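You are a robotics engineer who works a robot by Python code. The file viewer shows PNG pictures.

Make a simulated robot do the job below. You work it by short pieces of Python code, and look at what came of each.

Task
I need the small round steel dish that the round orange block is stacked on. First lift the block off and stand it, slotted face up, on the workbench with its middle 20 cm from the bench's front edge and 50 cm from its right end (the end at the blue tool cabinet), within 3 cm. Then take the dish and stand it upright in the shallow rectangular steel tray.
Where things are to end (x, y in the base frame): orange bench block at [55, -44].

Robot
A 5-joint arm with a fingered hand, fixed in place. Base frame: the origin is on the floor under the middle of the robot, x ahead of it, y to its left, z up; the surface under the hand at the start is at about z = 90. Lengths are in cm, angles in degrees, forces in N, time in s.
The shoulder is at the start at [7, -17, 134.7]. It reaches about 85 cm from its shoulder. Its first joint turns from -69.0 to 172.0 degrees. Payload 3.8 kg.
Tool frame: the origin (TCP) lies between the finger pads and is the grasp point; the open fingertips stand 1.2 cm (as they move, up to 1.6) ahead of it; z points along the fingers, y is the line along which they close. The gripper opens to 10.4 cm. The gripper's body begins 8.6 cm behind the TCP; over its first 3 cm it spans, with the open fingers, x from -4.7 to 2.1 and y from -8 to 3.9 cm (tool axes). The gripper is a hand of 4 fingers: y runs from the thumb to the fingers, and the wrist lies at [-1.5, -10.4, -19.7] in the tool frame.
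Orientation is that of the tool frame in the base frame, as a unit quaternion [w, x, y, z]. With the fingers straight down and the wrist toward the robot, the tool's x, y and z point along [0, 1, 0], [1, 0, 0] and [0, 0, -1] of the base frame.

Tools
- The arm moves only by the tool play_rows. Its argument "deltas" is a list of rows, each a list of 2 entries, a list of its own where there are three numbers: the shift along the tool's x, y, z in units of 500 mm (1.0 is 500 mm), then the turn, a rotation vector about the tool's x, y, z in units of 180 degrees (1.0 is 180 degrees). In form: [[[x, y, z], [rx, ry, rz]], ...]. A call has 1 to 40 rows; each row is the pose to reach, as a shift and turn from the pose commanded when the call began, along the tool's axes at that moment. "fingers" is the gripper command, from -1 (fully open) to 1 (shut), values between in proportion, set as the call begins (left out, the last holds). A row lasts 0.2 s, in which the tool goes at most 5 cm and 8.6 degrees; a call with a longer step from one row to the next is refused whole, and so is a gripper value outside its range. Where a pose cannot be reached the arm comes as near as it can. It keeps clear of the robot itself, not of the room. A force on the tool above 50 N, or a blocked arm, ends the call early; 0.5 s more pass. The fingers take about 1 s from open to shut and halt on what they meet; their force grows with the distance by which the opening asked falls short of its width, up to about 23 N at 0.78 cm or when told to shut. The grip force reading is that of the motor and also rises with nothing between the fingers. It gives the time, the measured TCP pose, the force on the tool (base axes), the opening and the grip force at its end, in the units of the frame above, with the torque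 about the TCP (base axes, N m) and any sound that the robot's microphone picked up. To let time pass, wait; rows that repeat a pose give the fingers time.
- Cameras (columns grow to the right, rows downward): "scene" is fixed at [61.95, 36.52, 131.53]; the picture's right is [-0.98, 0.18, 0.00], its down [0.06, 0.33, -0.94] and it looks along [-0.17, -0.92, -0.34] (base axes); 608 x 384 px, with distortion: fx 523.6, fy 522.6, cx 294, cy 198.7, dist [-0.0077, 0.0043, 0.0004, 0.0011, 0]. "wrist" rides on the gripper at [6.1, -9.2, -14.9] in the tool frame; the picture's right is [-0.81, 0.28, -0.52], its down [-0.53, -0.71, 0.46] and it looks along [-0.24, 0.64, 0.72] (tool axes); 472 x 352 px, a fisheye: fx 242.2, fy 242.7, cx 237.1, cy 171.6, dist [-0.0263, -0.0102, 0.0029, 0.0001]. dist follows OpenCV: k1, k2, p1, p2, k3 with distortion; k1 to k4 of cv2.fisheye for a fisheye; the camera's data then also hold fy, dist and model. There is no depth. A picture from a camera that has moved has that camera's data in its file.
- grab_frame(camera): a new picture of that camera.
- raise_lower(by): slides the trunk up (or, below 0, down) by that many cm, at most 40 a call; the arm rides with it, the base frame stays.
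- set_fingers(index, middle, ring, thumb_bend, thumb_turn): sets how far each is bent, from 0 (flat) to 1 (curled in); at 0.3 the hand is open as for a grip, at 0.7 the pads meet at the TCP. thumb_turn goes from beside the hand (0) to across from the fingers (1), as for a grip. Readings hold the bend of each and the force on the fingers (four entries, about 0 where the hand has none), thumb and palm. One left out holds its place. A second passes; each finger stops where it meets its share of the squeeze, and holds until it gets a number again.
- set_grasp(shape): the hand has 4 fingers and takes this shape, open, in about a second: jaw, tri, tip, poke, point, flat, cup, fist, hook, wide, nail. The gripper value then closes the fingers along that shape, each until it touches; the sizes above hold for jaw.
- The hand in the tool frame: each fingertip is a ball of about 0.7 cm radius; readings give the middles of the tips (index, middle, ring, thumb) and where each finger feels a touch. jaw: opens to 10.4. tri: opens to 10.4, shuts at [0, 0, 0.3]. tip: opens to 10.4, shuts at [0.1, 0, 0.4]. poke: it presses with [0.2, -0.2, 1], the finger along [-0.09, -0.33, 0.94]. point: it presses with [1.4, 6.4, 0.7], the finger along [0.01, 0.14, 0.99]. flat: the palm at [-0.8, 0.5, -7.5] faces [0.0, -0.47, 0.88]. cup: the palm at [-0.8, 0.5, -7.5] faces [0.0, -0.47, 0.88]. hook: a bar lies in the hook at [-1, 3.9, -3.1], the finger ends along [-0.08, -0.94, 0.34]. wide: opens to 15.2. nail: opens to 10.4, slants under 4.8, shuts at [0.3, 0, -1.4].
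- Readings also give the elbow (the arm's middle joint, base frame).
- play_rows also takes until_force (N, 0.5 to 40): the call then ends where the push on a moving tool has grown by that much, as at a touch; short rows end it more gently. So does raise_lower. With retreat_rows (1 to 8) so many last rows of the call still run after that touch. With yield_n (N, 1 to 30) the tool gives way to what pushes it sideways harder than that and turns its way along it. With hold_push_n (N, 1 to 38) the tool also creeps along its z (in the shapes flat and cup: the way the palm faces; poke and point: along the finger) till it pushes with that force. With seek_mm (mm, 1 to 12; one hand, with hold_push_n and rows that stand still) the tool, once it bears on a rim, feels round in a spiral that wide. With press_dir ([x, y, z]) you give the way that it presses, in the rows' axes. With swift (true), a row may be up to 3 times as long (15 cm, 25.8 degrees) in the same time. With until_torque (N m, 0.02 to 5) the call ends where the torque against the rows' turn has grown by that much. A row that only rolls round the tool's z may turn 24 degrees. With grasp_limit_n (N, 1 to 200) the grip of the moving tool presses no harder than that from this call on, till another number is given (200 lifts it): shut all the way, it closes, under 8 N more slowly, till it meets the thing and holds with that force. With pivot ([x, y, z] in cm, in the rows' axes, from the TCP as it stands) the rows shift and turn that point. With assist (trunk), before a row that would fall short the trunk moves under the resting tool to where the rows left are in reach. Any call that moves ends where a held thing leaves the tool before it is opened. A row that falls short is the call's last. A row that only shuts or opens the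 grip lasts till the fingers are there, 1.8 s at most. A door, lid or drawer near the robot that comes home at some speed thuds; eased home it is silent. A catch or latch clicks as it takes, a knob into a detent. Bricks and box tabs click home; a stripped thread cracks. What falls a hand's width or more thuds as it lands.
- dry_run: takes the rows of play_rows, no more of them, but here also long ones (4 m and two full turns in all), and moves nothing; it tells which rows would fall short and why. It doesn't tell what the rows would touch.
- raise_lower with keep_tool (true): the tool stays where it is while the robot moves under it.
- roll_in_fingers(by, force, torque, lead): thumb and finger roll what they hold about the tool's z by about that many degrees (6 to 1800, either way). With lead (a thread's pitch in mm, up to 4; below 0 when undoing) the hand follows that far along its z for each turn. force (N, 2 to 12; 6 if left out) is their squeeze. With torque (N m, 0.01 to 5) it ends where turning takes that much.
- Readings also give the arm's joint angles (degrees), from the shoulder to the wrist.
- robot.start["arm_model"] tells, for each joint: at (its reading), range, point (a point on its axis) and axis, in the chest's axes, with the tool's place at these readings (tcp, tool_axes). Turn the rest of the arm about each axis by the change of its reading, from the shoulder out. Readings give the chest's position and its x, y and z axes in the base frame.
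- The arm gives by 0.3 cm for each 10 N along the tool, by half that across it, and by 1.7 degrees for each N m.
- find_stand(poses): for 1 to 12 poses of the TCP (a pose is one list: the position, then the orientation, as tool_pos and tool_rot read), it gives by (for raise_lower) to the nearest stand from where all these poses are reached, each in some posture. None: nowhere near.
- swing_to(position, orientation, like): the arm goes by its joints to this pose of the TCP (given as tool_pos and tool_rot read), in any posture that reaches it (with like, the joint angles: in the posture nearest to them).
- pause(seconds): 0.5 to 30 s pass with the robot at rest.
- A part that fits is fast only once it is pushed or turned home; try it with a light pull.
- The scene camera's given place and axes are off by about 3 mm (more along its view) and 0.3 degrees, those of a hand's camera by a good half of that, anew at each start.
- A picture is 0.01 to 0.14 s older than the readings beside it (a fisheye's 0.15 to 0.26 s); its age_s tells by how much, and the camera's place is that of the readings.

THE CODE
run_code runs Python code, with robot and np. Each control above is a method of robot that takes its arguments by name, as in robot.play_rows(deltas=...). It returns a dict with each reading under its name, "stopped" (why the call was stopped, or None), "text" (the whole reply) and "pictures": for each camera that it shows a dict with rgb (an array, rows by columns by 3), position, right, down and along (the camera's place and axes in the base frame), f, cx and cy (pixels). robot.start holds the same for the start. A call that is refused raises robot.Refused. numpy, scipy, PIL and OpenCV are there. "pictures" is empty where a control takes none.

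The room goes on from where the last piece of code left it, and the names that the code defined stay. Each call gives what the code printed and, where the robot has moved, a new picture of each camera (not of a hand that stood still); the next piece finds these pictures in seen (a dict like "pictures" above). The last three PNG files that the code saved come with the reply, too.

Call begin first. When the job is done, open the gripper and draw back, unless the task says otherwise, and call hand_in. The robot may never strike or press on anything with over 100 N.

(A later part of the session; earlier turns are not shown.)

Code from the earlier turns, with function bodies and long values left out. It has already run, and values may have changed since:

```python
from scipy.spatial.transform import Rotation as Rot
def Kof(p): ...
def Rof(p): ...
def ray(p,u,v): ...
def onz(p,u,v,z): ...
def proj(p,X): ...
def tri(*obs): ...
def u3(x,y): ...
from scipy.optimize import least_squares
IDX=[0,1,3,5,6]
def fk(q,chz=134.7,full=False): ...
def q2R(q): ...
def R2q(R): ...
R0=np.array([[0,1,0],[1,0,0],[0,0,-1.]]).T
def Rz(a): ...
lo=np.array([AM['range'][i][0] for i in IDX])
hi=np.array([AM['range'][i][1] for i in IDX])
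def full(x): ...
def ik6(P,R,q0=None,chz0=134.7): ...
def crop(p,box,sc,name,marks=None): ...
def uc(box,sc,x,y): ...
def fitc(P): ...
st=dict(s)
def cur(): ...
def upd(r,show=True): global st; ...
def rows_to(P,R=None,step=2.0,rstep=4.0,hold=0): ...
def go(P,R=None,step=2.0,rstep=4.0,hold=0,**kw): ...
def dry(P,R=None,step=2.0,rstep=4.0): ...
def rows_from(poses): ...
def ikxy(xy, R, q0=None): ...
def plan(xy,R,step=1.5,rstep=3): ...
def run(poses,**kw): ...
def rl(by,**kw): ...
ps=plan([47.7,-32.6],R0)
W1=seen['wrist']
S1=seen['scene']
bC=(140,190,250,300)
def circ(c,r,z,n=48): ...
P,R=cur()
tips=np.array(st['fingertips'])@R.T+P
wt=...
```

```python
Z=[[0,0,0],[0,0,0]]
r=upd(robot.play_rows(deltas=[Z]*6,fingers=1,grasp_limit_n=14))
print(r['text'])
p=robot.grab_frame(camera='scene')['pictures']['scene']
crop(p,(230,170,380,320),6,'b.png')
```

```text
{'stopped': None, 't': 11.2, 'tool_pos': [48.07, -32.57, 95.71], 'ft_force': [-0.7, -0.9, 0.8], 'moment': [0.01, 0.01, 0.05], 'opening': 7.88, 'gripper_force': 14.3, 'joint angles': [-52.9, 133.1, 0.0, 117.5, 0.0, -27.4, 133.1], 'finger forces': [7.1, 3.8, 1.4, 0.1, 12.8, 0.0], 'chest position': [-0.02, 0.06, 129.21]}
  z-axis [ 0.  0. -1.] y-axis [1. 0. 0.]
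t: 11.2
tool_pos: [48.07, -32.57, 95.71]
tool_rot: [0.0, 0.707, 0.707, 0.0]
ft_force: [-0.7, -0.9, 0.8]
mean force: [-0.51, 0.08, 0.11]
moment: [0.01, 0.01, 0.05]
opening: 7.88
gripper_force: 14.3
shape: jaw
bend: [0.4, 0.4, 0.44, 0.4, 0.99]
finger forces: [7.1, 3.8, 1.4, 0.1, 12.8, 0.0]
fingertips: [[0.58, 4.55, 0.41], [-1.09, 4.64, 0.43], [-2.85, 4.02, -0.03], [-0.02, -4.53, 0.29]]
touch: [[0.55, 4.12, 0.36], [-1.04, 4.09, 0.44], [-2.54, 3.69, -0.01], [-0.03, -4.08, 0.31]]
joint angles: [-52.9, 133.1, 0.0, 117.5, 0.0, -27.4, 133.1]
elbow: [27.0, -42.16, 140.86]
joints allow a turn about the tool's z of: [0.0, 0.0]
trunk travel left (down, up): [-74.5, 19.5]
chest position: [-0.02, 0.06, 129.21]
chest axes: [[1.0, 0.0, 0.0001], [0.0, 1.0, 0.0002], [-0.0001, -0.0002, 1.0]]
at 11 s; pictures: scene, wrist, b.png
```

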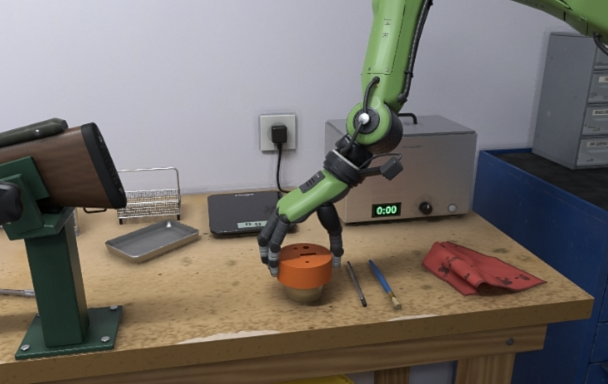

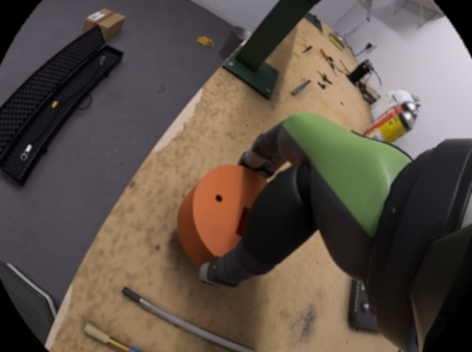

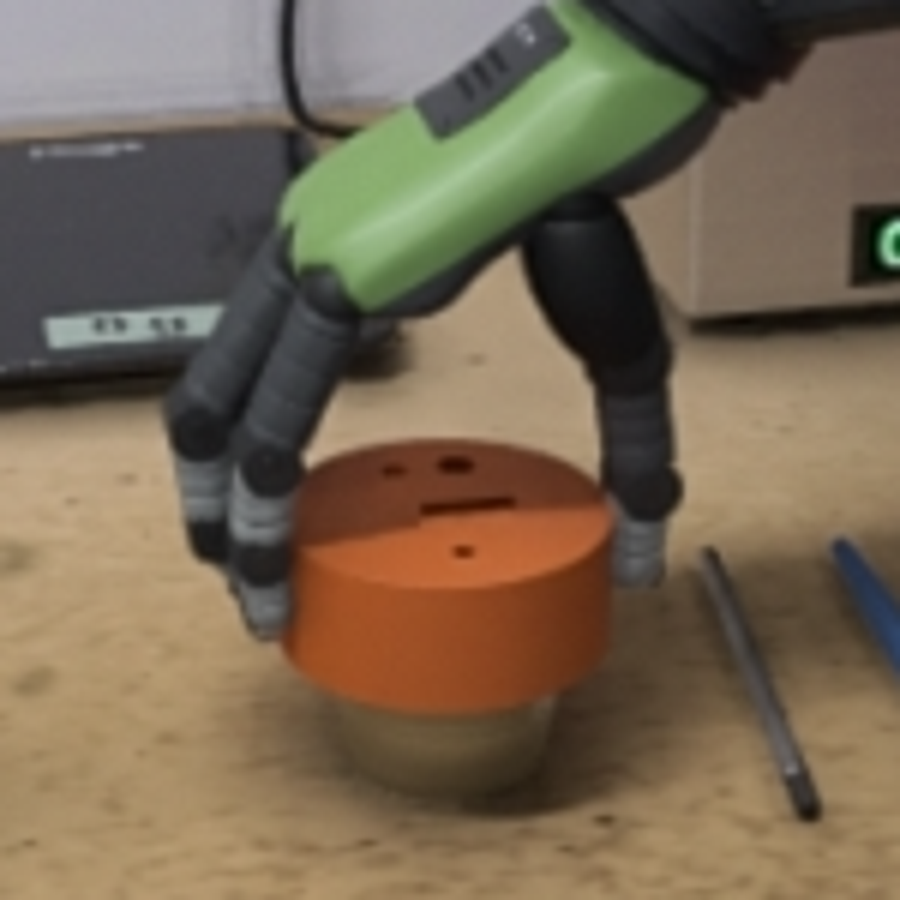

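```python
rl(1.5)
rl(3.5)
r=robot.pause(seconds=0.6);upd(r);print(r['text'])
p=robot.grab_frame(camera='scene')['pictures']['scene']
crop(p,(230,170,380,320),6,'b.png')
```

```text
{'stopped': None, 't': 12.1, 'tool_pos': [48.0, -32.58, 97.23], 'ft_force': [0.6, 0.2, -2.2], 'moment': [0.01, -0.01, -0.02], 'opening': 7.91, 'gripper_force': 14.1, 'joint angles': [-53.0, 133.0, 0.0, 117.6, 0.0, -27.6, 133.0], 'finger forces': [7.3, 4.0, 1.3, 0.0, 12.6, 0.0], 'chest position': [0.04, 0.03, 130.9]}
  z-axis [-0. -0. -1.] y-axis [ 1. -0. -0.]
{'stopped': None, 't': 13.2, 'tool_pos': [47.98, -32.58, 100.7], 'ft_force': [-0.4, 0.1, -2.1], 'moment': [0.03, -0.01, 0.0], 'opening': 7.93, 'gripper_force': 13.8, 'joint angles': [-52.8, 132.8, 0.0, 117.6, 0.0, -27.5, 132.8], 'finger forces': [7.1, 3.9, 2.3, 0.0, 13.1, 0.0], 'chest position': [0.09, -0.11, 134.28]}
  z-axis [ 0.  0. -1.] y-axis [1. 0. 0.]
{'stopped': None, 't': 13.8, 'tool_pos': [47.99, -32.55, 100.74], 'ft_force': [0.3, -0.1, -1.3], 'moment': [0.01, -0.04, -0.02], 'opening': 7.93, 'gripper_force': 13.7, 'joint angles': [-52.8, 132.8, 0.0, 117.6, 0.0, -27.5, 132.8], 'finger forces': [7.1, 4.0, 2.2, 0.0, 13.1, 0.1], 'chest position': [0.07, -0.08, 134.28]}
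  z-axis [ 0.  0. -1.] y-axis [1. 0. 0.]
t: 13.8
tool_pos: [47.99, -32.55, 100.74]
tool_rot: [0.001, 0.707, 0.707, 0.001]
ft_force: [0.3, -0.1, -1.3]
mean force: [0.02, 0.36, -1.9]
moment: [0.01, -0.04, -0.02]
opening: 7.93
gripper_force: 13.7
shape: jaw
bend: [0.4, 0.4, 0.44, 0.4, 0.99]
finger forces: [7.1, 4.0, 2.2, 0.0, 13.1, 0.1]
fingertips: [[0.58, 4.55, 0.41], [-1.09, 4.64, 0.43], [-2.74, 4.22, -0.05], [-0.02, -4.53, 0.29]]
touch: [[0.54, 4.01, 0.45], [-1.1, 4.2, 0.38], [-2.49, 3.74, 0.06], [-0.09, -4.12, 0.3]]
joint angles: [-52.8, 132.8, 0.0, 117.6, 0.0, -27.5, 132.8]
elbow: [27.19, -42.26, 145.73]
trunk travel left (down, up): [-79.5, 14.5]
chest position: [0.07, -0.08, 134.28]
chest axes: [[1.0, 0.0, -0.0003], [0.0, 1.0, 0.0005], [0.0003, -0.0005, 1.0]]
at 14 s; pictures: scene, wrist, b.png
```

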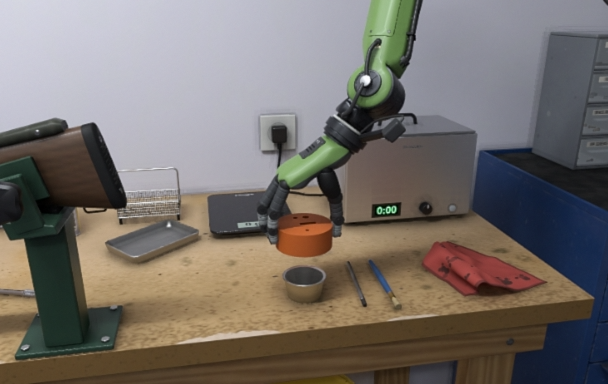

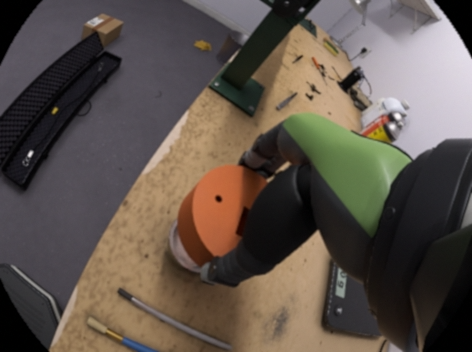

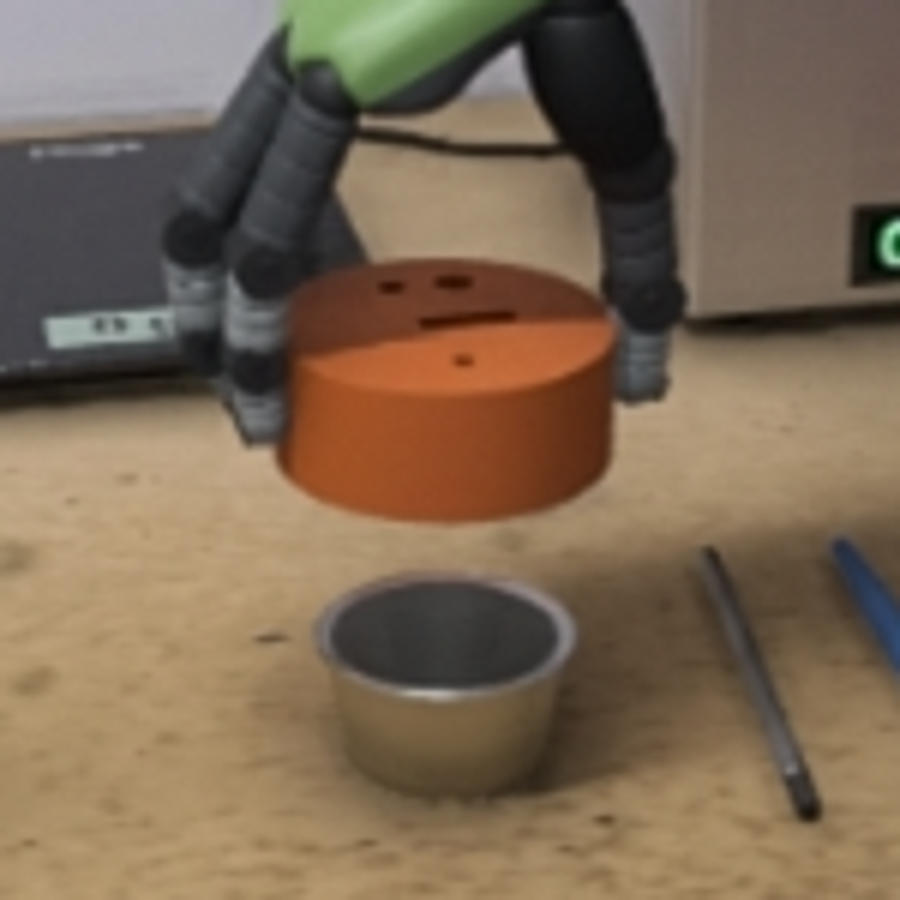

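```python
ps=plan([55.0,-43.6],R0,step=1.2)
assert min(p[0][2] for p in ps)>98.5
run(ps)
```

```text
plan n 11 err 0.0 dz -0.06 z [100.71 100.73 100.8  100.93 101.12 101.36 101.67 102.04 102.48 102.99 103.58] q [-52.99 129.79   0.    90.67   0.    -0.65 129.81]
{'stopped': None, 't': 16.5, 'tool_pos': [55.04, -43.61, 103.51], 'ft_force': [-0.4, 0.2, -1.8], 'moment': [0.01, 0.0, 0.0], 'opening': 7.93, 'gripper_force': 13.5, 'joint angles': [-53.0, 129.7, 0.0, 90.6, 0.0, -0.5, 129.8], 'finger forces': [7.2, 4.0, 1.6, 0.0, 12.8, 0.0], 'chest position': [0.08, -0.08, 134.28]}
  z-axis [-0.  0. -1.] y-axis [ 1.  0. -0.]
at 16 s; pictures: scene, wrist
```

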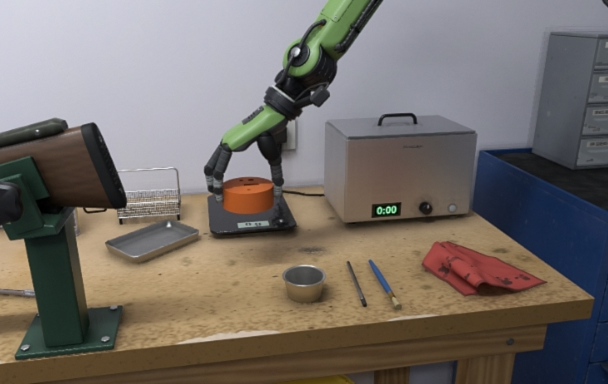

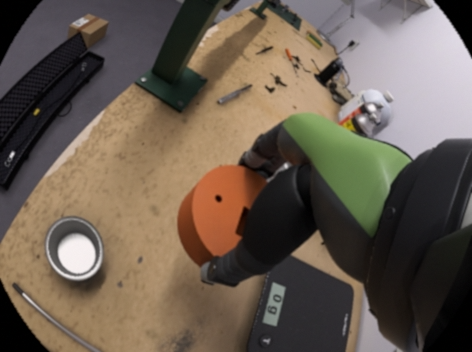

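```python
W2=seen['wrist'];S2=seen['scene']
rl(93.6-st['tool_pos'][2])
rl(-2.0,until_force=3)
r=robot.pause(seconds=0.6);upd(r);print(r['mean force'])
bD=(35,205,115,295)
crop(W2,bD,10,'a.png')
```

```text
{'stopped': None, 't': 18.2, 'tool_pos': [55.03, -43.64, 93.73], 'ft_force': [0.4, -0.9, -2.9], 'moment': [0.01, 0.01, -0.03], 'opening': 7.93, 'gripper_force': 13.3, 'joint angles': [-53.1, 129.8, 0.0, 90.5, 0.0, -0.5, 129.8], 'finger forces': [7.2, 3.9, 1.8, 0.0, 12.8, 0.0], 'chest position': [-0.01, 0.04, 124.45]}
  z-axis [ 0. -0. -1.] y-axis [1. 0. 0.]
{'stopped': 'the force on the tool changed by as much as was asked; the commanded pose is now the measured one', 't': 20.0, 'tool_pos': [55.03, -43.81, 92.17], 'ft_force': [-0.1, -0.4, -0.5], 'moment': [0.02, 0.01, 0.04], 'opening': 7.93, 'gripper_force': 13.9, 'joint angles': [-53.1, 129.7, 0.0, 90.6, 0.0, -0.6, 129.7], 'finger forces': [7.3, 4.0, 1.8, 0.0, 12.8, 0.0], 'chest position': [0.12, -0.13, 122.89]}
  z-axis [-0. -0. -1.] y-axis [ 1. -0. -0.]
{'stopped': None, 't': 20.6, 'tool_pos': [55.03, -43.8, 92.17], 'ft_force': [-0.5, -0.3, -1.5], 'moment': [-0.03, 0.01, -0.01], 'opening': 7.93, 'gripper_force': 14.2, 'joint angles': [-53.1, 129.7, 0.0, 90.5, 0.0, -0.5, 129.7], 'finger forces': [7.3, 3.9, 1.8, 0.0, 12.9, 0.0], 'chest position': [0.12, -0.12, 122.89]}
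  z-axis [-0. -0. -1.] y-axis [ 1. -0. -0.]
[-0.34, -0.15, -1.61]
at 21 s; pictures: scene, wrist, a.png
```

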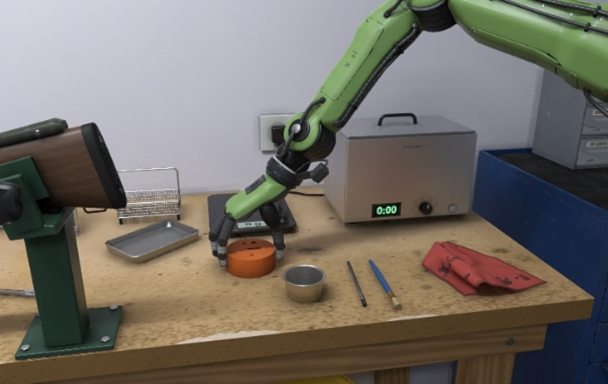

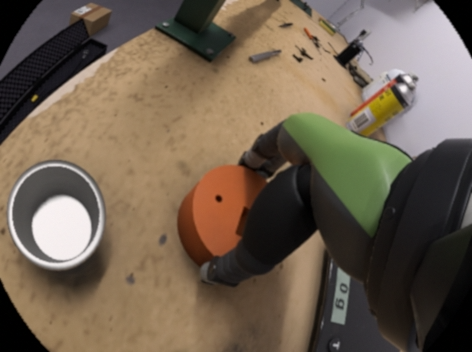

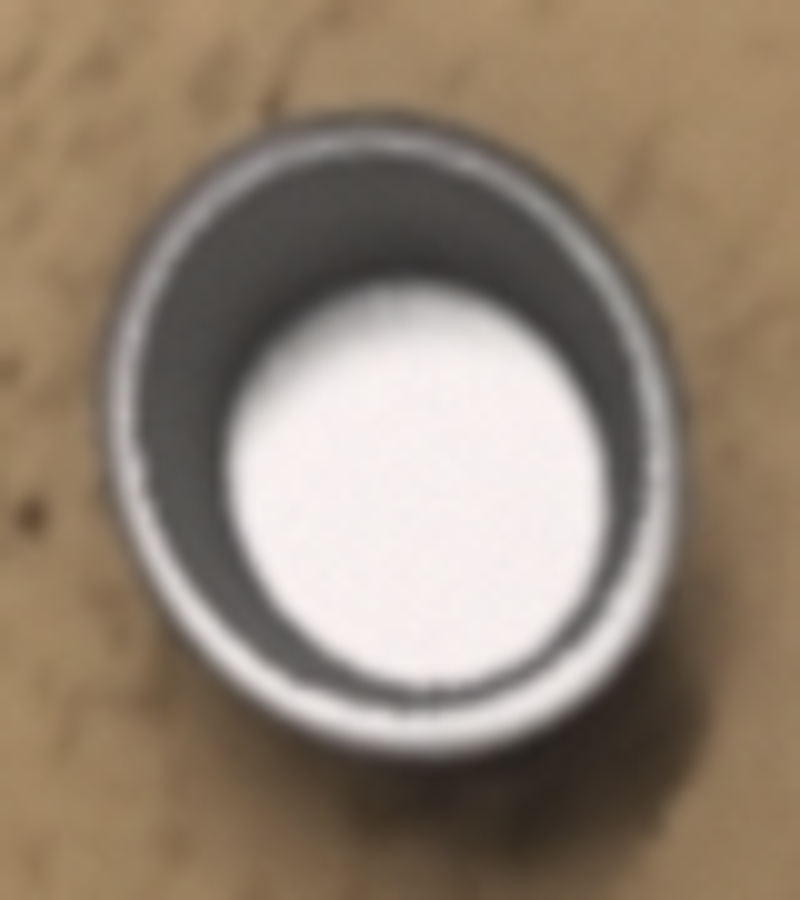

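```python
W3=seen['wrist']
try:
    upd(robot.play_rows(deltas=[[[0,0,0.1/50],[0,0,0]]]*3))
except robot.Refused as e: print(e)
r=robot.pause(seconds=0.6);upd(r);print(r['mean force'])
```

```text
{'stopped': None, 't': 21.3, 'tool_pos': [55.02, -43.84, 92.14], 'ft_force': [0.2, -0.2, -0.3], 'moment': [0.01, -0.02, 0.02], 'opening': 7.63, 'gripper_force': 13.9, 'joint angles': [-53.1, 129.7, 0.0, 90.5, 0.0, -0.6, 129.7], 'finger forces': [7.7, 4.1, 1.6, 0.0, 13.1, 0.0], 'chest position': [0.12, -0.12, 122.89]}
  z-axis [-0. -0. -1.] y-axis [ 1. -0. -0.]
{'stopped': None, 't': 21.9, 'tool_pos': [55.02, -43.84, 92.14], 'ft_force': [-0.5, 0.0, -1.8], 'moment': [0.02, -0.01, 0.03], 'opening': 7.63, 'gripper_force': 14.0, 'joint angles': [-53.1, 129.7, 0.0, 90.5, 0.0, -0.7, 129.6], 'finger forces': [7.6, 4.2, 1.8, 0.0, 13.0, 0.0], 'chest position': [0.12, -0.12, 122.89]}
  z-axis [-0. -0. -1.] y-axis [ 1. -0. -0.]
[0.24, 0.26, -1.87]
at 22 s; pictures: scene, wrist
```

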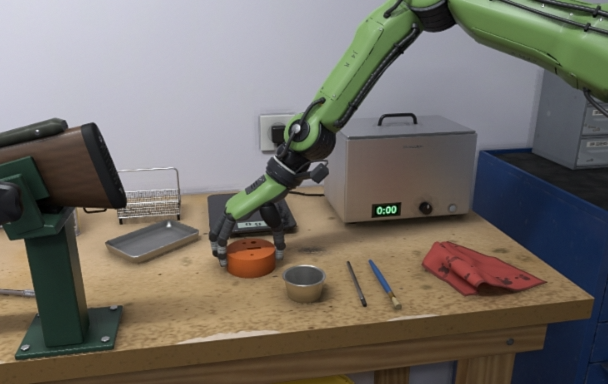

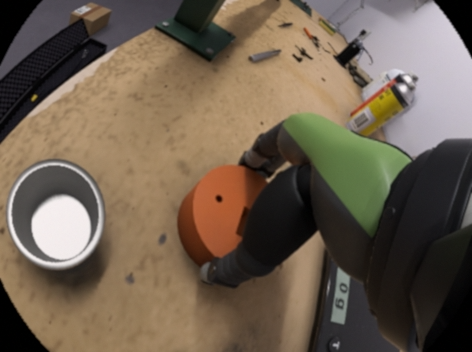

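```python
rl(-0.5,until_force=5)
r=robot.pause(seconds=0.6);upd(r);print(r['mean force'])
```

```text
{'stopped': 'the force on the tool changed by as much as was asked; the commanded pose is now the measured one', 't': 22.9, 'tool_pos': [55.06, -43.71, 92.0], 'ft_force': [0.6, 0.4, -1.2], 'moment': [-0.03, 0.01, 0.01], 'opening': 7.51, 'gripper_force': 14.2, 'joint angles': [-52.6, 129.3, 0.0, 90.5, 0.0, -0.2, 129.3], 'finger forces': [7.8, 4.1, 1.7, 0.0, 12.9, 0.0], 'chest position': [0.06, 0.04, 122.55]}
  z-axis [ 0.    0.01 -1.  ] y-axis [ 1. -0.  0.]
{'stopped': None, 't': 23.5, 'tool_pos': [55.04, -43.7, 91.99], 'ft_force': [-1.1, 0.1, 0.7], 'moment': [-0.05, -0.03, 0.01], 'opening': 7.51, 'gripper_force': 13.9, 'joint angles': [-52.8, 129.4, 0.0, 90.4, 0.0, -0.2, 129.4], 'finger forces': [7.6, 3.8, 1.5, 0.0, 13.3, 0.0], 'chest position': [0.02, -0.09, 122.57]}
  z-axis [ 0.  0. -1.] y-axis [1. 0. 0.]
[-0.42, 0.04, 0.03]
at 24 s; pictures: scene, wrist
```

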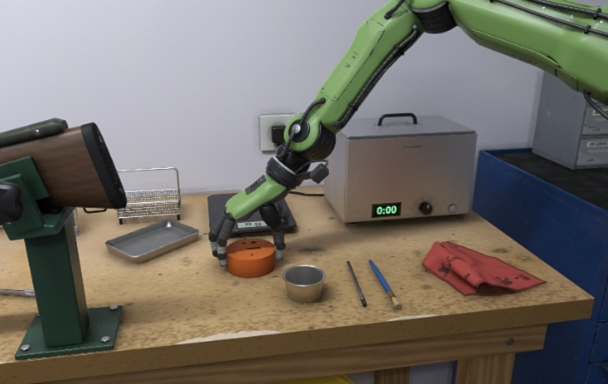

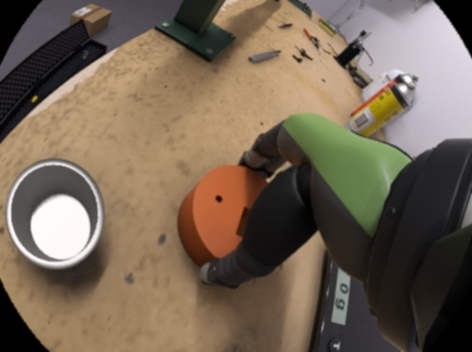

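```python
upd(robot.play_rows(deltas=[Z]*5,fingers=-1))
rl(11)
W4=robot.grab_frame(camera='wrist')['pictures']['wrist'];S4=robot.grab_frame(camera='scene')['pictures']['scene']
bE=(0,150,120,280)
crop(W3,bE,8,'a.png')
bF=(215,225,345,315)
crop(S4,bF,9,'b.png')
```

```text
{'stopped': None, 't': 25.5, 'tool_pos': [55.05, -43.72, 91.96], 'ft_force': [-0.7, -1.4, 0.8], 'moment': [-0.03, -0.01, -0.02], 'opening': 10.37, 'gripper_force': 0.0, 'joint angles': [-52.8, 129.4, 0.0, 90.4, 0.0, -0.2, 129.5], 'finger forces': [0.0, 0.0, 0.1, 0.0, 0.0, 0.1], 'chest position': [0.04, -0.11, 122.57]}
  z-axis [ 0.  0. -1.] y-axis [1. 0. 0.]
{'stopped': None, 't': 27.4, 'tool_pos': [55.01, -43.85, 102.88], 'ft_force': [-0.3, -0.3, -0.2], 'moment': [-0.01, 0.0, -0.01], 'opening': 10.37, 'gripper_force': 0.1, 'joint angles': [-53.0, 129.6, 0.0, 90.4, 0.0, -0.4, 129.6], 'finger forces': [0.0, 0.1, 0.1, 0.0, 0.0, 0.0], 'chest position': [-0.06, -0.01, 133.65]}
  z-axis [ 0.  0. -1.] y-axis [1. 0. 0.]
at 27 s; pictures: scene, wrist, a.png, b.png
```

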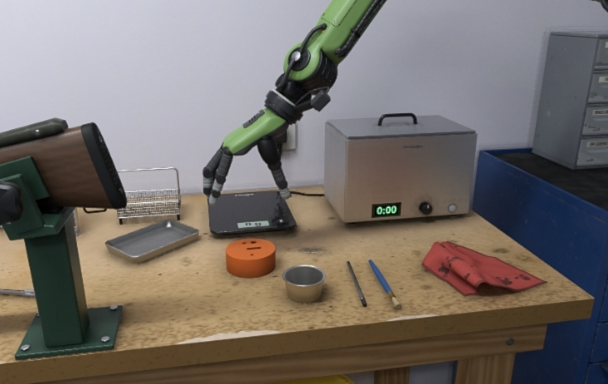

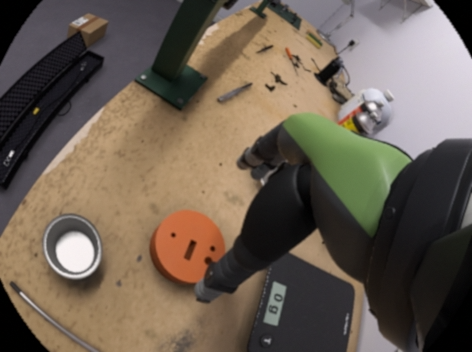

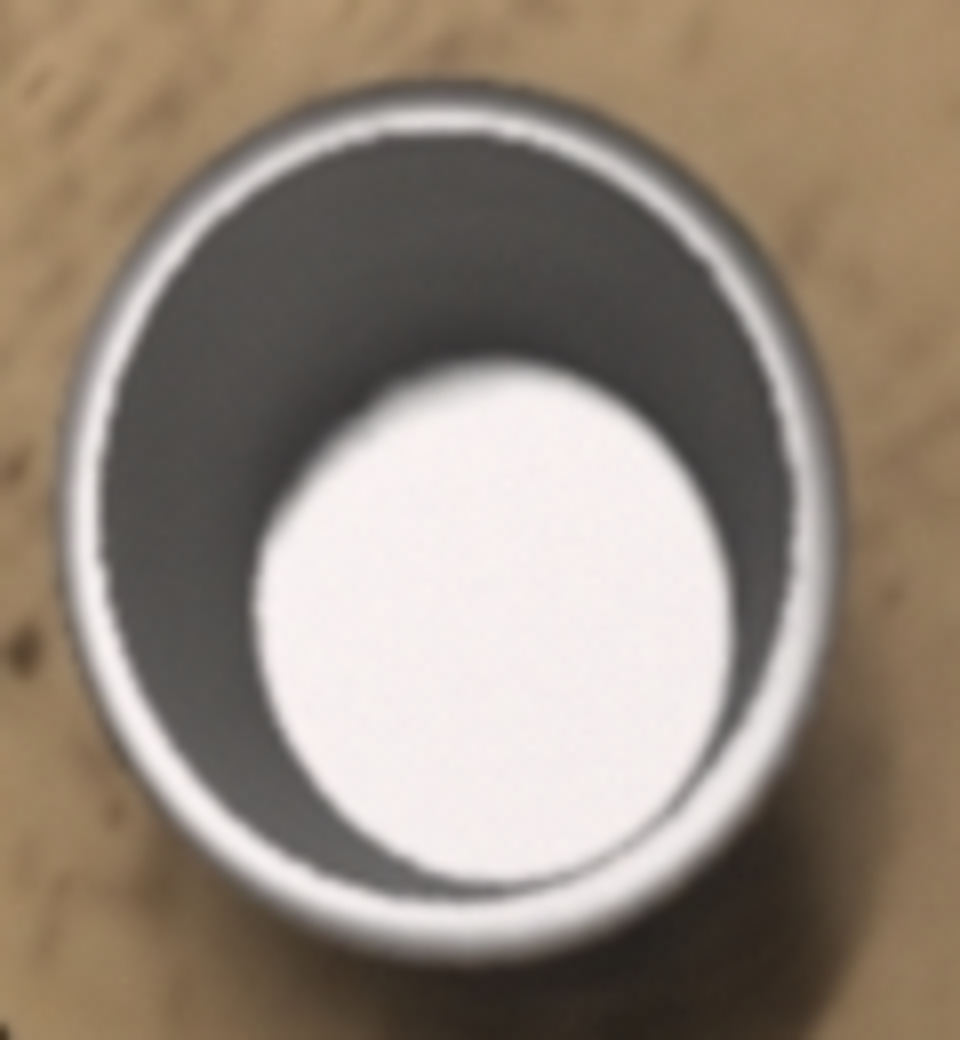

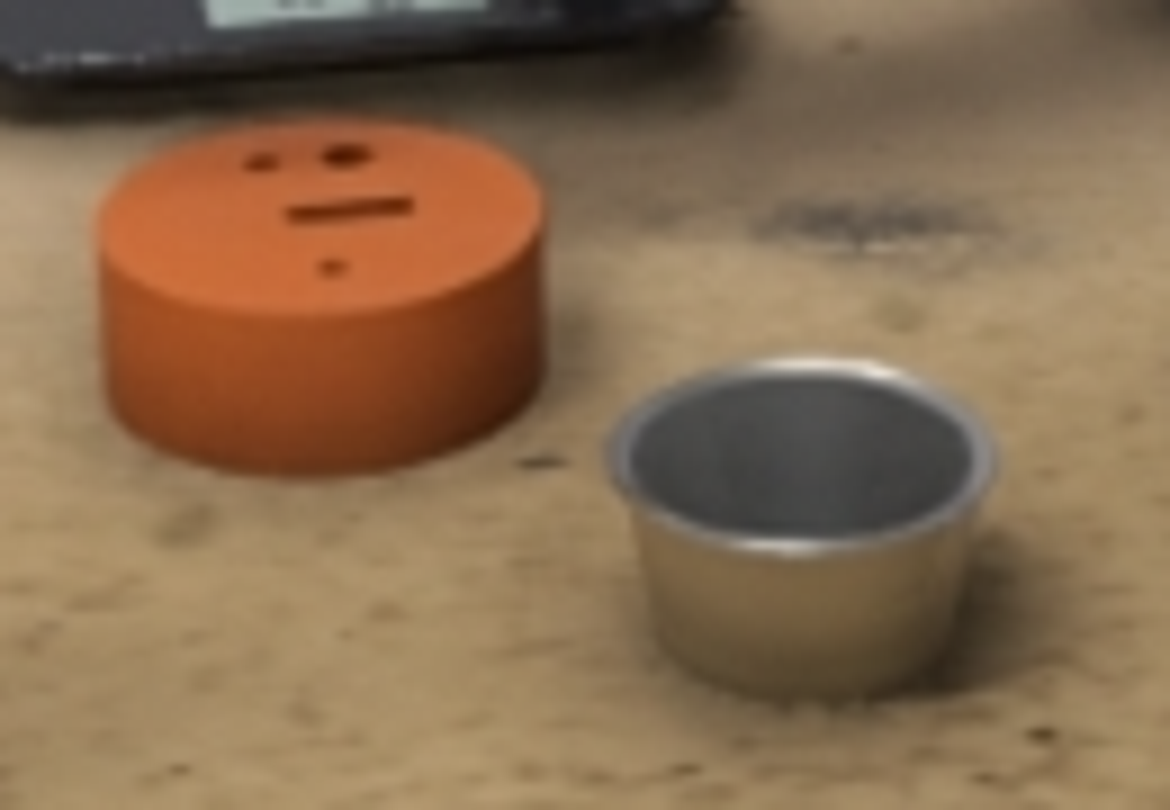

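```python
o3=[(450,80),(620,125),(750,235),(825,390),(848,540),(810,740),(680,895),(470,965),(270,905),(130,765),(57,520),(90,340),(190,185),(310,108)]
i3=[(450,130),(600,175),(710,270),(775,400),(795,520),(760,700),(650,840),(460,898),(290,850),(165,735),(102,520),(135,340),(220,215),(330,150)]
b3=[(500,358),(620,395),(700,490),(735,630),(700,760),(620,845),(500,882),(380,840),(290,750),(255,620),(275,520),(370,410)]
o2=[(370,112),(520,160),(630,280),(685,450),(660,610),(560,720),(420,760),(260,715),(140,590),(98,420),(130,250),(230,150)]
b2=[(410,278),(520,315),(590,410),(610,510),(570,620),(430,685),(310,640),(228,480),(260,370),(330,300)]
for z in [93.2,93.5,93.8]:
    print(z,'outer3',fitc([onz(W3,*uc(bE,8,*p),z) for p in o3])[0],'outer2',fitc([onz(W2,*uc(bD,10,*p),z) for p in o2])[0],'inner',fitc([onz(W3,*uc(bE,8,*p),z) for p in i3])[0])
for z in [90.1,90.6,91.2]:
    print(z,'b3',fitc([onz(W3,*uc(bE,8,*p),z) for p in b3])[0],'b2',fitc([onz(W2,*uc(bD,10,*p),z) for p in b2])[0])
print('scene rim',fitc([onz(S4,*uc(bF,9,*p),93.4) for p in [(607,462),(660,395),(810,356),(940,390),(998,460),(940,525),(800,558),(670,530)]]))
print('scene block',fitc([onz(S4,*uc(bF,9,*p),93.4) for p in [(97,220),(160,155),(330,115),(480,145),(548,207),(480,280),(310,316),(160,285)]]))
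def Rtool(yaw,tilt,roll=0): 
    return Rz(yaw)@Rot.from_euler('y',-tilt,degrees=True).as_matrix()@Rot.from_euler('x',roll,degrees=True).as_matrix()@R0
print(Rtool(0,10)[:,2])
tc=np.array([72.0,-56.5])
for off in [0,1.5,3.0]:
  for tilt in [0,5,10,15,20]:
    out=[]
    for yaw in [-40,-30,-20,-10,0,10]:
        xy=tc-off*np.array([np.cos(np.radians(yaw)),np.sin(np.radians(yaw))])
        q,e=ikxy(xy,Rtool(yaw,tilt),[-60,0+140,0,40,0,30,150])
        out.append(f'{yaw}:{e:.1f}'+(f' {q[IDX].round(0)} ch{92.5-fk(q,0)[0][2]:.0f}' if e<.05 else ''))
    print(off,tilt,' | '.join(out))
```

```text
93.2 outer3 [ 48.09 -32.99   3.3 ] outer2 [ 48.06 -33.04   3.3 ] inner [ 48.09 -32.98   2.87]
93.5 outer3 [ 48.05 -33.09   3.23] outer2 [ 48.04 -33.1    3.26] inner [ 48.04 -33.08   2.81]
93.8 outer3 [ 48.   -33.19   3.15] outer2 [ 48.01 -33.15   3.22] inner [ 48.   -33.18   2.75]
90.1 b3 [ 48.06 -33.02   2.31] b2 [ 48.1  -33.12   2.32]
90.6 b3 [ 48.   -33.16   2.24] b2 [ 48.06 -33.2    2.28]
91.2 b3 [ 47.92 -33.32   2.16] b2 [ 48.01 -33.29   2.23]
scene rim (array([ 47.49, -33.17,   3.4 ]), np.float64(0.23356498686877813))
scene block (array([ 54.47, -44.22,   4.26]), np.float64(0.18667036089394795))
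[ 0.17  0.   -0.98]
0 0 -40:7.9 | -30:5.5 | -20:4.2 | -10:4.7 | 0:6.4 | 10:8.3
0 5 -40:7.2 | -30:4.4 | -20:2.7 | -10:4.0 | 0:6.1 | 10:8.3
0 10 -40:6.6 | -30:3.4 | -20:1.4 | -10:3.4 | 0:5.8 | 10:8.3
0 15 -40:6.1 | -30:2.5 | -20:0.5 | -10:3.0 | 0:5.8 | 10:8.5
0 20 -40:5.6 | -30:1.8 | -20:0.0 [-58. 143.  35.  27. 158.] ch97 | -10:2.8 | 0:5.9 | 10:8.8
1.5 0 -40:7.5 | -30:4.8 | -20:3.1 | -10:3.7 | 0:5.5 | 10:7.5
1.5 5 -40:6.9 | -30:3.8 | -20:1.6 | -10:3.0 | 0:5.2 | 10:7.5
1.5 10 -40:6.4 | -30:3.0 | -20:0.1 | -10:2.4 | 0:5.0 | 10:7.6
1.5 15 -40:5.9 | -30:2.3 | -20:0.0 [-61. 142.  41.  23. 158.] ch104 | -10:2.1 | 0:4.9 | 10:7.8
1.5 20 -40:5.4 | -30:1.6 | -20:0.0 [-56. 140.  50.  14. 155.] ch103 | -10:1.9 | 0:5.0 | 10:8.1
3.0 0 -40:7.2 | -30:4.4 | -20:2.1 | -10:2.6 | 0:4.6 | 10:6.8
3.0 5 -40:6.7 | -30:3.5 | -20:0.6 | -10:2.0 | 0:4.3 | 10:6.7
3.0 10 -40:6.2 | -30:2.8 | -20:0.0 [-64. 142.  43.  23. 158.] ch108 | -10:1.5 | 0:4.1 | 10:6.8
3.0 15 -40:5.8 | -30:2.1 | -20:0.0 [-59. 140.  51.  14. 155.] ch108 | -10:1.2 | 0:4.1 | 10:7.0
3.0 20 -40:5.3 | -30:1.3 | -20:0.0 [-54. 138.  58.   7. 153.] ch106 | -10:1.0 | 0:4.2 | 10:7.3
at 27 s; pictures: none, as the robot has not moved
```

```python
def solve_free(xy,tilt,roll,doff,q0=(-60,140,45,20,155),yaw0=-20,marg=1.0):
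    def f(x):
        p,r=fk(full(x),0); Rt=Rtool(x[5],tilt,roll)
        return np.r_[(p+r@np.array(doff))[:2]-xy,np.degrees(Rot.from_matrix(r@Rt.T).as_rotvec())*.5]
    l=lo+marg;h=hi-marg;l=l.copy();l[2]=15
    r=least_squares(f,np.r_[q0,yaw0],bounds=(np.r_[l,-180],np.r_[h,180]),max_nfev=60)
    return r.x,np.linalg.norm(r.fun)
tc=np.array([72.0,-56.5]);eL=np.array([np.cos(np.radians(40)),np.sin(np.radians(40))]);eS=np.array([eL[1],-eL[0]])
for sh in [0,2.5]:
  for off in [0,2.0,3.0]:
    print('shift',sh,'off',off)
    for roll in [-30,-20,-10,0,10,20]:
        out=[]
        for tilt in [0,5,10,15]:
            x,e=solve_free(tc-sh*eL,tilt,roll,[-0.3,off,0])
            out.append(f't{tilt}:{e:.1f}'+(f' {x.round(0)} ch{92.8-fk(full(x),0)[0][2]:.0f}' if e<.05 else ''))
        print('  roll',roll,' | '.join(out))
```

```text
shift 0 off 0
  roll -30 t0:1.2 | t5:0.2 | t10:0.0 [-65. 145.  43.  14. 126.   7.] ch107 | t15:0.0 [-54. 145.  39.  25. 122.  10.] ch94
  roll -20 t0:2.7 | t5:1.5 | t10:0.3 | t15:0.0 [-65. 145.  42.  14. 139.  -3.] ch107
  roll -10 t0:3.8 | t5:2.5 | t10:1.1 | t15:0.2
  roll 0 t0:4.3 | t5:2.8 | t10:1.4 | t15:0.1
  roll 10 t0:4.0 | t5:2.7 | t10:1.5 | t15:0.4
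  roll 20 t0:5.9 | t5:4.7 | t10:3.6 | t15:2.5
shift 0 off 2.0
  roll -30 t0:0.3 | t5:0.3 | t10:0.0 [-57. 142.  49.  16. 118.  11.] ch104 | t15:0.0 [-51. 141.  53.  12. 118.  10.] ch100
  roll -20 t0:1.4 | t5:0.1 | t10:0.0 [-65. 143.  45.  17. 135.  -1.] ch110 | t15:0.0 [-56. 141.  50.  15. 131.   1.] ch104
  roll -10 t0:2.4 | t5:1.0 | t10:0.0 [-64. 143.  37.  28. 146.  -9.] ch106 | t15:0.0 [-63. 142.  49.  12. 148. -12.] ch110
  roll 0 t0:2.7 | t5:1.2 | t10:0.2 | t15:0.2
  roll 10 t0:2.4 | t5:1.1 | t10:0.0 [-62. 142.  36.  31. 171. -30.] ch104 | t15:0.5
  roll 20 t0:4.4 | t5:3.2 | t10:2.1 | t15:1.1
shift 0 off 3.0
  roll -30 t0:0.2 | t5:0.2 | t10:0.0 [-54. 140.  53.  14. 116.  12.] ch104 | t15:0.0 [-65. 142.  60.  -8. 128.   2.] ch114
  roll -20 t0:0.8 | t5:0.1 | t10:0.1 | t15:0.0 [-53. 140.  52.  16. 128.   2.] ch103
  roll -10 t0:1.7 | t5:0.2 | t10:0.0 [-65. 142.  45.  19. 146. -10.] ch111 | t15:0.0 [-56. 140.  50.  18. 141.  -8.] ch104
  roll 0 t0:2.0 | t5:0.4 | t10:0.3 | t15:0.0 [-56. 140.  48.  20. 153. -17.] ch104
  roll 10 t0:1.6 | t5:0.3 | t10:0.2 | t15:0.1
  roll 20 t0:3.6 | t5:2.5 | t10:1.4 | t15:0.4
shift 2.5 off 0
  roll -30 t0:0.4 | t5:0.1 | t10:0.1 | t15:0.0 [-55. 141.  52.  10. 121.   7.] ch102
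  roll -20 t0:2.0 | t5:0.8 | t10:0.2 | t15:0.1
  roll -10 t0:3.2 | t5:1.8 | t10:0.5 | t15:0.2
  roll 0 t0:3.6 | t5:2.2 | t10:0.8 | t15:0.0 [-65. 141.  39.  20. 160. -24.] ch107
  roll 10 t0:3.3 | t5:1.9 | t10:0.7 | t15:1.1
  roll 20 t0:5.0 | t5:3.8 | t10:2.6 | t15:1.5
shift 2.5 off 2.0
  roll -30 t0:0.0 [-65. 142.  42.  24. 115.  13.] ch109 | t5:0.1 | t10:0.0 [-54. 139.  53.  15. 115.  11.] ch104 | t15:0.0 [-62. 140.  60.  -6. 125.   2.] ch113
  roll -20 t0:0.8 | t5:0.1 | t10:0.0 [-58. 140.  46.  22. 128.   2.] ch105 | t15:0.0 [-65. 140.  55.   1. 137.  -6.] ch114
  roll -10 t0:1.8 | t5:0.3 | t10:0.2 | t15:0.0 [-56. 138.  49.  18. 141.  -9.] ch105
  roll 0 t0:2.1 | t5:0.6 | t10:0.3 | t15:0.0 [-57. 138.  48.  20. 152. -19.] ch105
  roll 10 t0:1.7 | t5:0.3 | t10:0.6 | t15:0.2
  roll 20 t0:3.5 | t5:2.3 | t10:1.1 | t15:0.1
shift 2.5 off 3.0
  roll -30 t0:0.0 [-65. 141.  46.  20. 114.  12.] ch112 | t5:0.0 [-58. 144.  15.  54. 116.  15.] ch89 | t10:0.0 [-47. 138.  46.  29. 109.  17.] ch96 | t15:0.0 [-46. 136.  58.  13. 111.  12.] ch100
  roll -20 t0:0.1 | t5:0.0 [-64. 140.  45.  22. 129.   2.] ch111 | t10:0.0 [-57. 138.  51.  18. 126.   2.] ch107 | t15:0.0 [-62. 138.  59.  -1. 134.  -6.] ch113
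  roll -10 t0:1.1 | t5:0.1 | t10:0.0 [-60. 139.  47.  21. 140.  -8.] ch109 | t15:0.0 [-64. 139.  56.   3. 146. -15.] ch114
  roll 0 t0:1.3 | t5:0.3 | t10:0.0 [-60. 139.  46.  23. 153. -19.] ch108 | t15:0.0 [-53. 137.  51.  20. 149. -17.] ch104
  roll 10 t0:0.8 | t5:0.0 [-64. 140.  39.  32. 170. -30.] ch108 | t10:0.3 | t15:0.0 [-50. 136.  49.  24. 159. -25.] ch101
  roll 20 t0:2.7 | t5:1.5 | t10:0.4 | t15:0.0 [-49. 135.  55.  16. 169. -35.] ch102
at 27 s; pictures: none, as the robot has not moved
```

```python
from scipy.optimize import minimize
def ytr(R):
    M=R@R0.T; y,p,r=Rot.from_matrix(M).as_euler('ZYX',degrees=True); return np.array([y,-p,r])
print(ytr(Rtool(10,5,-20)))
def best_tilt(xy,roll,off,chmin=104,x0=(-63,142,42,22,None)):
    x0=list(x0); x0[4]=155+1.3*roll
    def con(x):
        p,r=fk(full(x),0); return np.r_[(p+r@np.array([-0.3,off,0]))[:2]-xy,(ytr(r)[2]-roll)*.3]
    def ine(x): return 92.8-fk(full(x),0)[0][2]-chmin
    r=minimize(lambda x:ytr(fk(full(x),0)[1])[1],x0,method='SLSQP',bounds=list(zip(lo+[2,2,15,2,2],hi-2)),constraints=[dict(type='eq',fun=con),dict(type='ineq',fun=ine)],options=dict(maxiter=200))
    return r.x,np.abs(con(r.x)).max()
dish=np.array([48.05,-33.05])
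def pick_opts(tilt,roll,off):
    out=[]
    for yaw in range(-30,91,10):
        R=Rtool(yaw,tilt,roll); xy=dish-(R@np.array([-0.3,off,0]))[:2]
        q,e=ikxy(xy,R,[-50,130,0,115,0,-20,120])
        if e<.02: out.append((yaw,q[IDX].round(0).tolist(),round(92.8-fk(q,0)[0][2])))
    return out
for sh in [1.5,3.0]:
  for off in [0,1.5,3.0]:
    for roll in [-30,-20,-10,0]:
        x,e=best_tilt(tc-sh*eL,roll,off); a=ytr(fk(full(x),0)[1])
        po=pick_opts(a[1],roll,off)
        print(sh,off,'ytr',a.round(1),x.round(0),round(e,2),'ch',round(92.8-fk(full(x),0)[0][2]),'pick yaws',[p[0] for p in po])
```

```text
[ 10.   5. -20.]
1.5 0 ytr [ 11.   5. -30.] [-64. 144.  36.  27. 121.] 0.0 ch 104 pick yaws [20, 30, 40, 50, 60, 70, 80, 90]
1.5 0 ytr [ -0.7  11.  -20. ] [-64. 144.  36.  26. 135.] 0.0 ch 104 pick yaws [10, 20, 30, 40, 50, 60, 70, 80, 90]
1.5 0 ytr [-11.6  14.2 -10. ] [-64. 143.  36.  25. 148.] 0.0 ch 104 pick yaws [-10, 0, 10, 20, 30, 40, 50, 60, 70, 80]
1.5 0 ytr [-22.2  15.2  -0. ] [-64. 142.  36.  25. 160.] 0.0 ch 104 pick yaws [-20, -10, 0, 10, 20, 30, 40, 50, 60]
1.5 1.5 ytr [ 14.9   0.2 -30. ] [-64. 144.  33.  34. 115.] 0.0 ch 104 pick yaws [20, 30, 40, 50, 60, 70, 80, 90]
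1.5 1.5 ytr [  2.7   6.2 -20. ] [-64. 143.  33.  33. 131.] 0.0 ch 104 pick yaws [10, 20, 30, 40, 50, 60, 70, 80, 90]
1.5 1.5 ytr [ -8.8   9.4 -10. ] [-64. 143.  33.  33. 145.] 0.0 ch 104 pick yaws [0, 10, 20, 30, 40, 50, 60, 70, 80]
1.5 1.5 ytr [-20.   10.2  -0. ] [-64. 142.  33.  33. 159.] 0.0 ch 104 pick yaws [-20, -10, 0, 10, 20, 30, 40, 50, 60, 70]
1.5 3.0 ytr [ 18.6  -3.8 -30. ] [-64. 143.  31.  39. 110.] 0.0 ch 104 pick yaws [20, 30, 40, 50, 60, 70, 80, 90]
1.5 3.0 ytr [  6.    2.1 -20. ] [-64. 143.  31.  39. 127.] 0.0 ch 104 pick yaws [10, 20, 30, 40, 50, 60, 70, 80, 90]
1.5 3.0 ytr [ -5.9   5.2 -10. ] [-64. 142.  31.  40. 142.] 0.0 ch 104 pick yaws [0, 10, 20, 30, 40, 50, 60, 70, 80, 90]
1.5 3.0 ytr [-17.6   5.9  -0. ] [-64. 142.  31.  40. 157.] 0.0 ch 104 pick yaws [-10, 0, 10, 20, 30, 40, 50, 60, 70, 80]
3.0 0 ytr [ 12.3   2.7 -30. ] [-64. 143.  34.  31. 118.] 0.0 ch 104 pick yaws [20, 30, 40, 50, 60, 70, 80, 90]
3.0 0 ytr [  0.1   9.  -20. ] [-64. 143.  34.  29. 133.] 0.0 ch 104 pick yaws [10, 20, 30, 40, 50, 60, 70, 80, 90]
3.0 0 ytr [-11.3  12.4 -10. ] [-64. 142.  34.  29. 147.] 0.0 ch 104 pick yaws [0, 10, 20, 30, 40, 50, 60, 70, 80]
3.0 0 ytr [-22.2  13.4   0. ] [-64. 141.  34.  28. 159.] 0.0 ch 104 pick yaws [-20, -10, 0, 10, 20, 30, 40, 50, 60]
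3.0 1.5 ytr [ 16.3  -1.8 -30. ] [-64. 143.  32.  37. 113.] 0.0 ch 104 pick yaws [20, 30, 40, 50, 60, 70, 80, 90]
3.0 1.5 ytr [  3.5   4.5 -20. ] [-64. 142.  31.  36. 129.] 0.0 ch 104 pick yaws [10, 20, 30, 40, 50, 60, 70, 80, 90]
3.0 1.5 ytr [ -8.4   7.8 -10. ] [-64. 142.  31.  36. 144.] 0.0 ch 104 pick yaws [0, 10, 20, 30, 40, 50, 60, 70, 80]
3.0 1.5 ytr [-19.8   8.8  -0. ] [-64. 141.  31.  36. 157.] 0.0 ch 104 pick yaws [-10, 0, 10, 20, 30, 40, 50, 60, 70]
3.0 3.0 ytr [ 19.9  -5.5 -30. ] [-64. 142.  30.  42. 108.] 0.0 ch 104 pick yaws [20, 30, 40, 50, 60, 70, 80, 90]
3.0 3.0 ytr [  6.9   0.7 -20. ] [-64. 141.  29.  42. 125.] 0.0 ch 104 pick yaws [10, 20, 30, 40, 50, 60, 70, 80, 90]
3.0 3.0 ytr [ -5.4   3.9 -10. ] [-64. 141.  29.  42. 141.] 0.0 ch 104 pick yaws [0, 10, 20, 30, 40, 50, 60, 70, 80, 90]
3.0 3.0 ytr [-17.4   4.6  -0. ] [-64. 141.  29.  42. 155.] 0.0 ch 104 pick yaws [-10, 0, 10, 20, 30, 40, 50, 60, 70, 80]
at 27 s; pictures: none, as the robot has not moved
```

```python
tgt=tc-1.5*eL-0.8*eS; print(tgt)
for roll in [-24,-27,-30]:
    for ch in [104,107]:
        x,e=best_tilt(tgt,roll,0,chmin=ch); print(roll,ch,ytr(fk(full(x),0)[1]).round(1),x.round(1),round(e,3),round(92.8-fk(full(x),0)[0][2],1))
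xp,e=best_tilt(tgt,-27,0,chmin=106)
def planq(q1,n=None):
    P0,Rc=cur(); chz=st['chest position'][2]; q0=np.array(st['joint angles'])
    Pm,Rm=fk(q0,chz); dP=P0-Pm
    n=n or int(max(2,np.ceil(np.abs(q1-q0).max()/3.0)))
    poses=[]
    for k in range(1,n+1):
        P,R=fk(q0+(q1-q0)*k/n,chz); poses.append((P+dP*np.array([1-k/n,1-k/n,1-k/n]),R))
    return poses
ps=planq(full(xp))
print(np.array([np.r_[p[0],ytr(p[1])] for p in ps]))
print(robot.dry_run(deltas=rows_from(ps))['text'])
```

```text
[ 70.34 -56.85]
-24 104 [  6.6   5.8 -24. ] [-64.  144.4  34.2  30.8 127.3] 0.0 104.0
-24 107 [  4.3   8.1 -24. ] [-64.  143.6  41.2  21.6 128.8] 0.0 107.0
-27 104 [ 10.3   3.9 -27. ] [-64.  144.6  34.3  31.2 122.5] 0.0 104.0
-27 107 [  7.9   6.2 -27. ] [-64.  143.8  41.2  21.9 124.2] 0.0 107.0
-30 104 [ 14.3   1.5 -30. ] [-64.  144.8  34.3  31.7 117.3] 0.0 104.0
-30 107 [ 11.6   4.  -30. ] [-64.  144.1  41.3  22.4 119.4] 0.0 107.0
[[ 55.94 -45.08 103.43   0.27   0.3   -1.59]
 [ 56.87 -46.27 104.04   0.57   0.61  -3.15]
 [ 57.79 -47.4  104.72   0.89   0.92  -4.71]
 [ 58.71 -48.48 105.45   1.25   1.22  -6.25]
 [ 59.61 -49.51 106.25   1.63   1.53  -7.79]
 [ 60.51 -50.47 107.1    2.04   1.83  -9.32]
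 [ 61.4  -51.37 108.     2.47   2.13 -10.85]
 [ 62.28 -52.2  108.95   2.93   2.43 -12.36]
 [ 63.15 -52.97 109.94   3.42   2.73 -13.87]
 [ 64.01 -53.66 110.98   3.94   3.02 -15.36]
 [ 64.86 -54.29 112.06   4.48   3.31 -16.85]
 [ 65.69 -54.84 113.18   5.04   3.59 -18.33]
 [ 66.51 -55.32 114.32   5.63   3.87 -19.8 ]
 [ 67.31 -55.73 115.5    6.24   4.15 -21.26]
 [ 68.09 -56.05 116.71   6.87   4.42 -22.71]
 [ 68.85 -56.31 117.94   7.53   4.68 -24.15]
 [ 69.59 -56.48 119.19   8.2    4.94 -25.58]
 [ 70.31 -56.59 120.45   8.9    5.19 -27.  ]]
every row is in reach
fingertips at the last pose, as now bent (base frame): [[76.0, -55.1, 120.7], [76.2, -56.7, 121.4], [76.3, -58.0, 122.5], [64.4, -57.4, 120.0]]
at 27 s; pictures: scene, wrist
```

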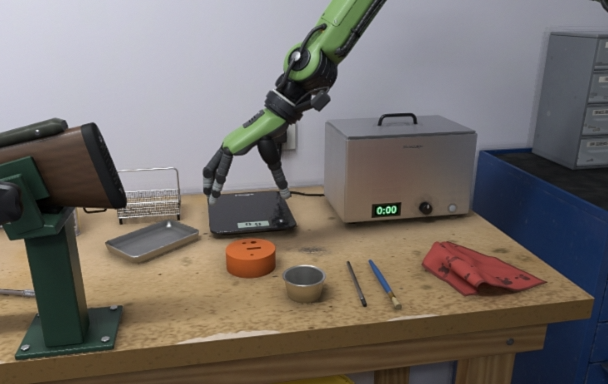

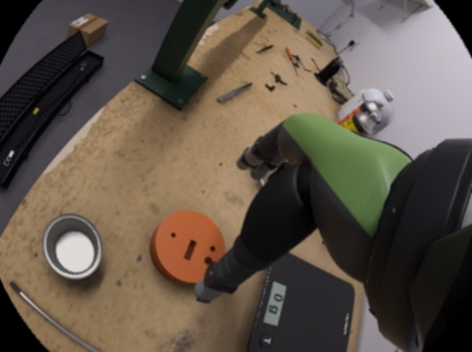

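```python
run(ps)
W5=robot.grab_frame(camera='wrist')['pictures']['wrist']
rl(-12)
W6=robot.grab_frame(camera='wrist')['pictures']['wrist']
crop(W5,(0,0,472,352),3,'a.png');crop(W6,(0,0,472,352),3,'b.png')
```

```text
{'stopped': None, 't': 31.5, 'tool_pos': [70.38, -56.54, 120.43], 'ft_force': [0.3, 0.6, 0.3], 'moment': [-0.04, 0.03, 0.03], 'opening': 10.37, 'gripper_force': 0.1, 'joint angles': [-63.8, 144.1, 0.0, 39.2, 0.0, 25.1, 123.1], 'finger forces': [0.1, 0.0, 0.0, 0.0, 0.0, 0.0], 'chest position': [-0.07, 0.01, 133.65]}
  z-axis [ 0.15 -0.44 -0.89] y-axis [0.98 0.16 0.09]
{'stopped': None, 't': 33.5, 'tool_pos': [70.3, -56.56, 108.7], 'ft_force': [0.4, 0.0, -0.4], 'moment': [0.03, -0.01, -0.04], 'opening': 10.37, 'gripper_force': 0.0, 'joint angles': [-63.7, 144.1, 0.0, 39.3, 0.0, 25.1, 123.1], 'finger forces': [0.0, 0.1, 0.1, 0.1, 0.0, 0.0], 'chest position': [-0.03, 0.04, 121.65]}
  z-axis [ 0.15 -0.44 -0.89] y-axis [0.98 0.16 0.09]
at 33 s; pictures: scene, wrist, a.png, b.png
```

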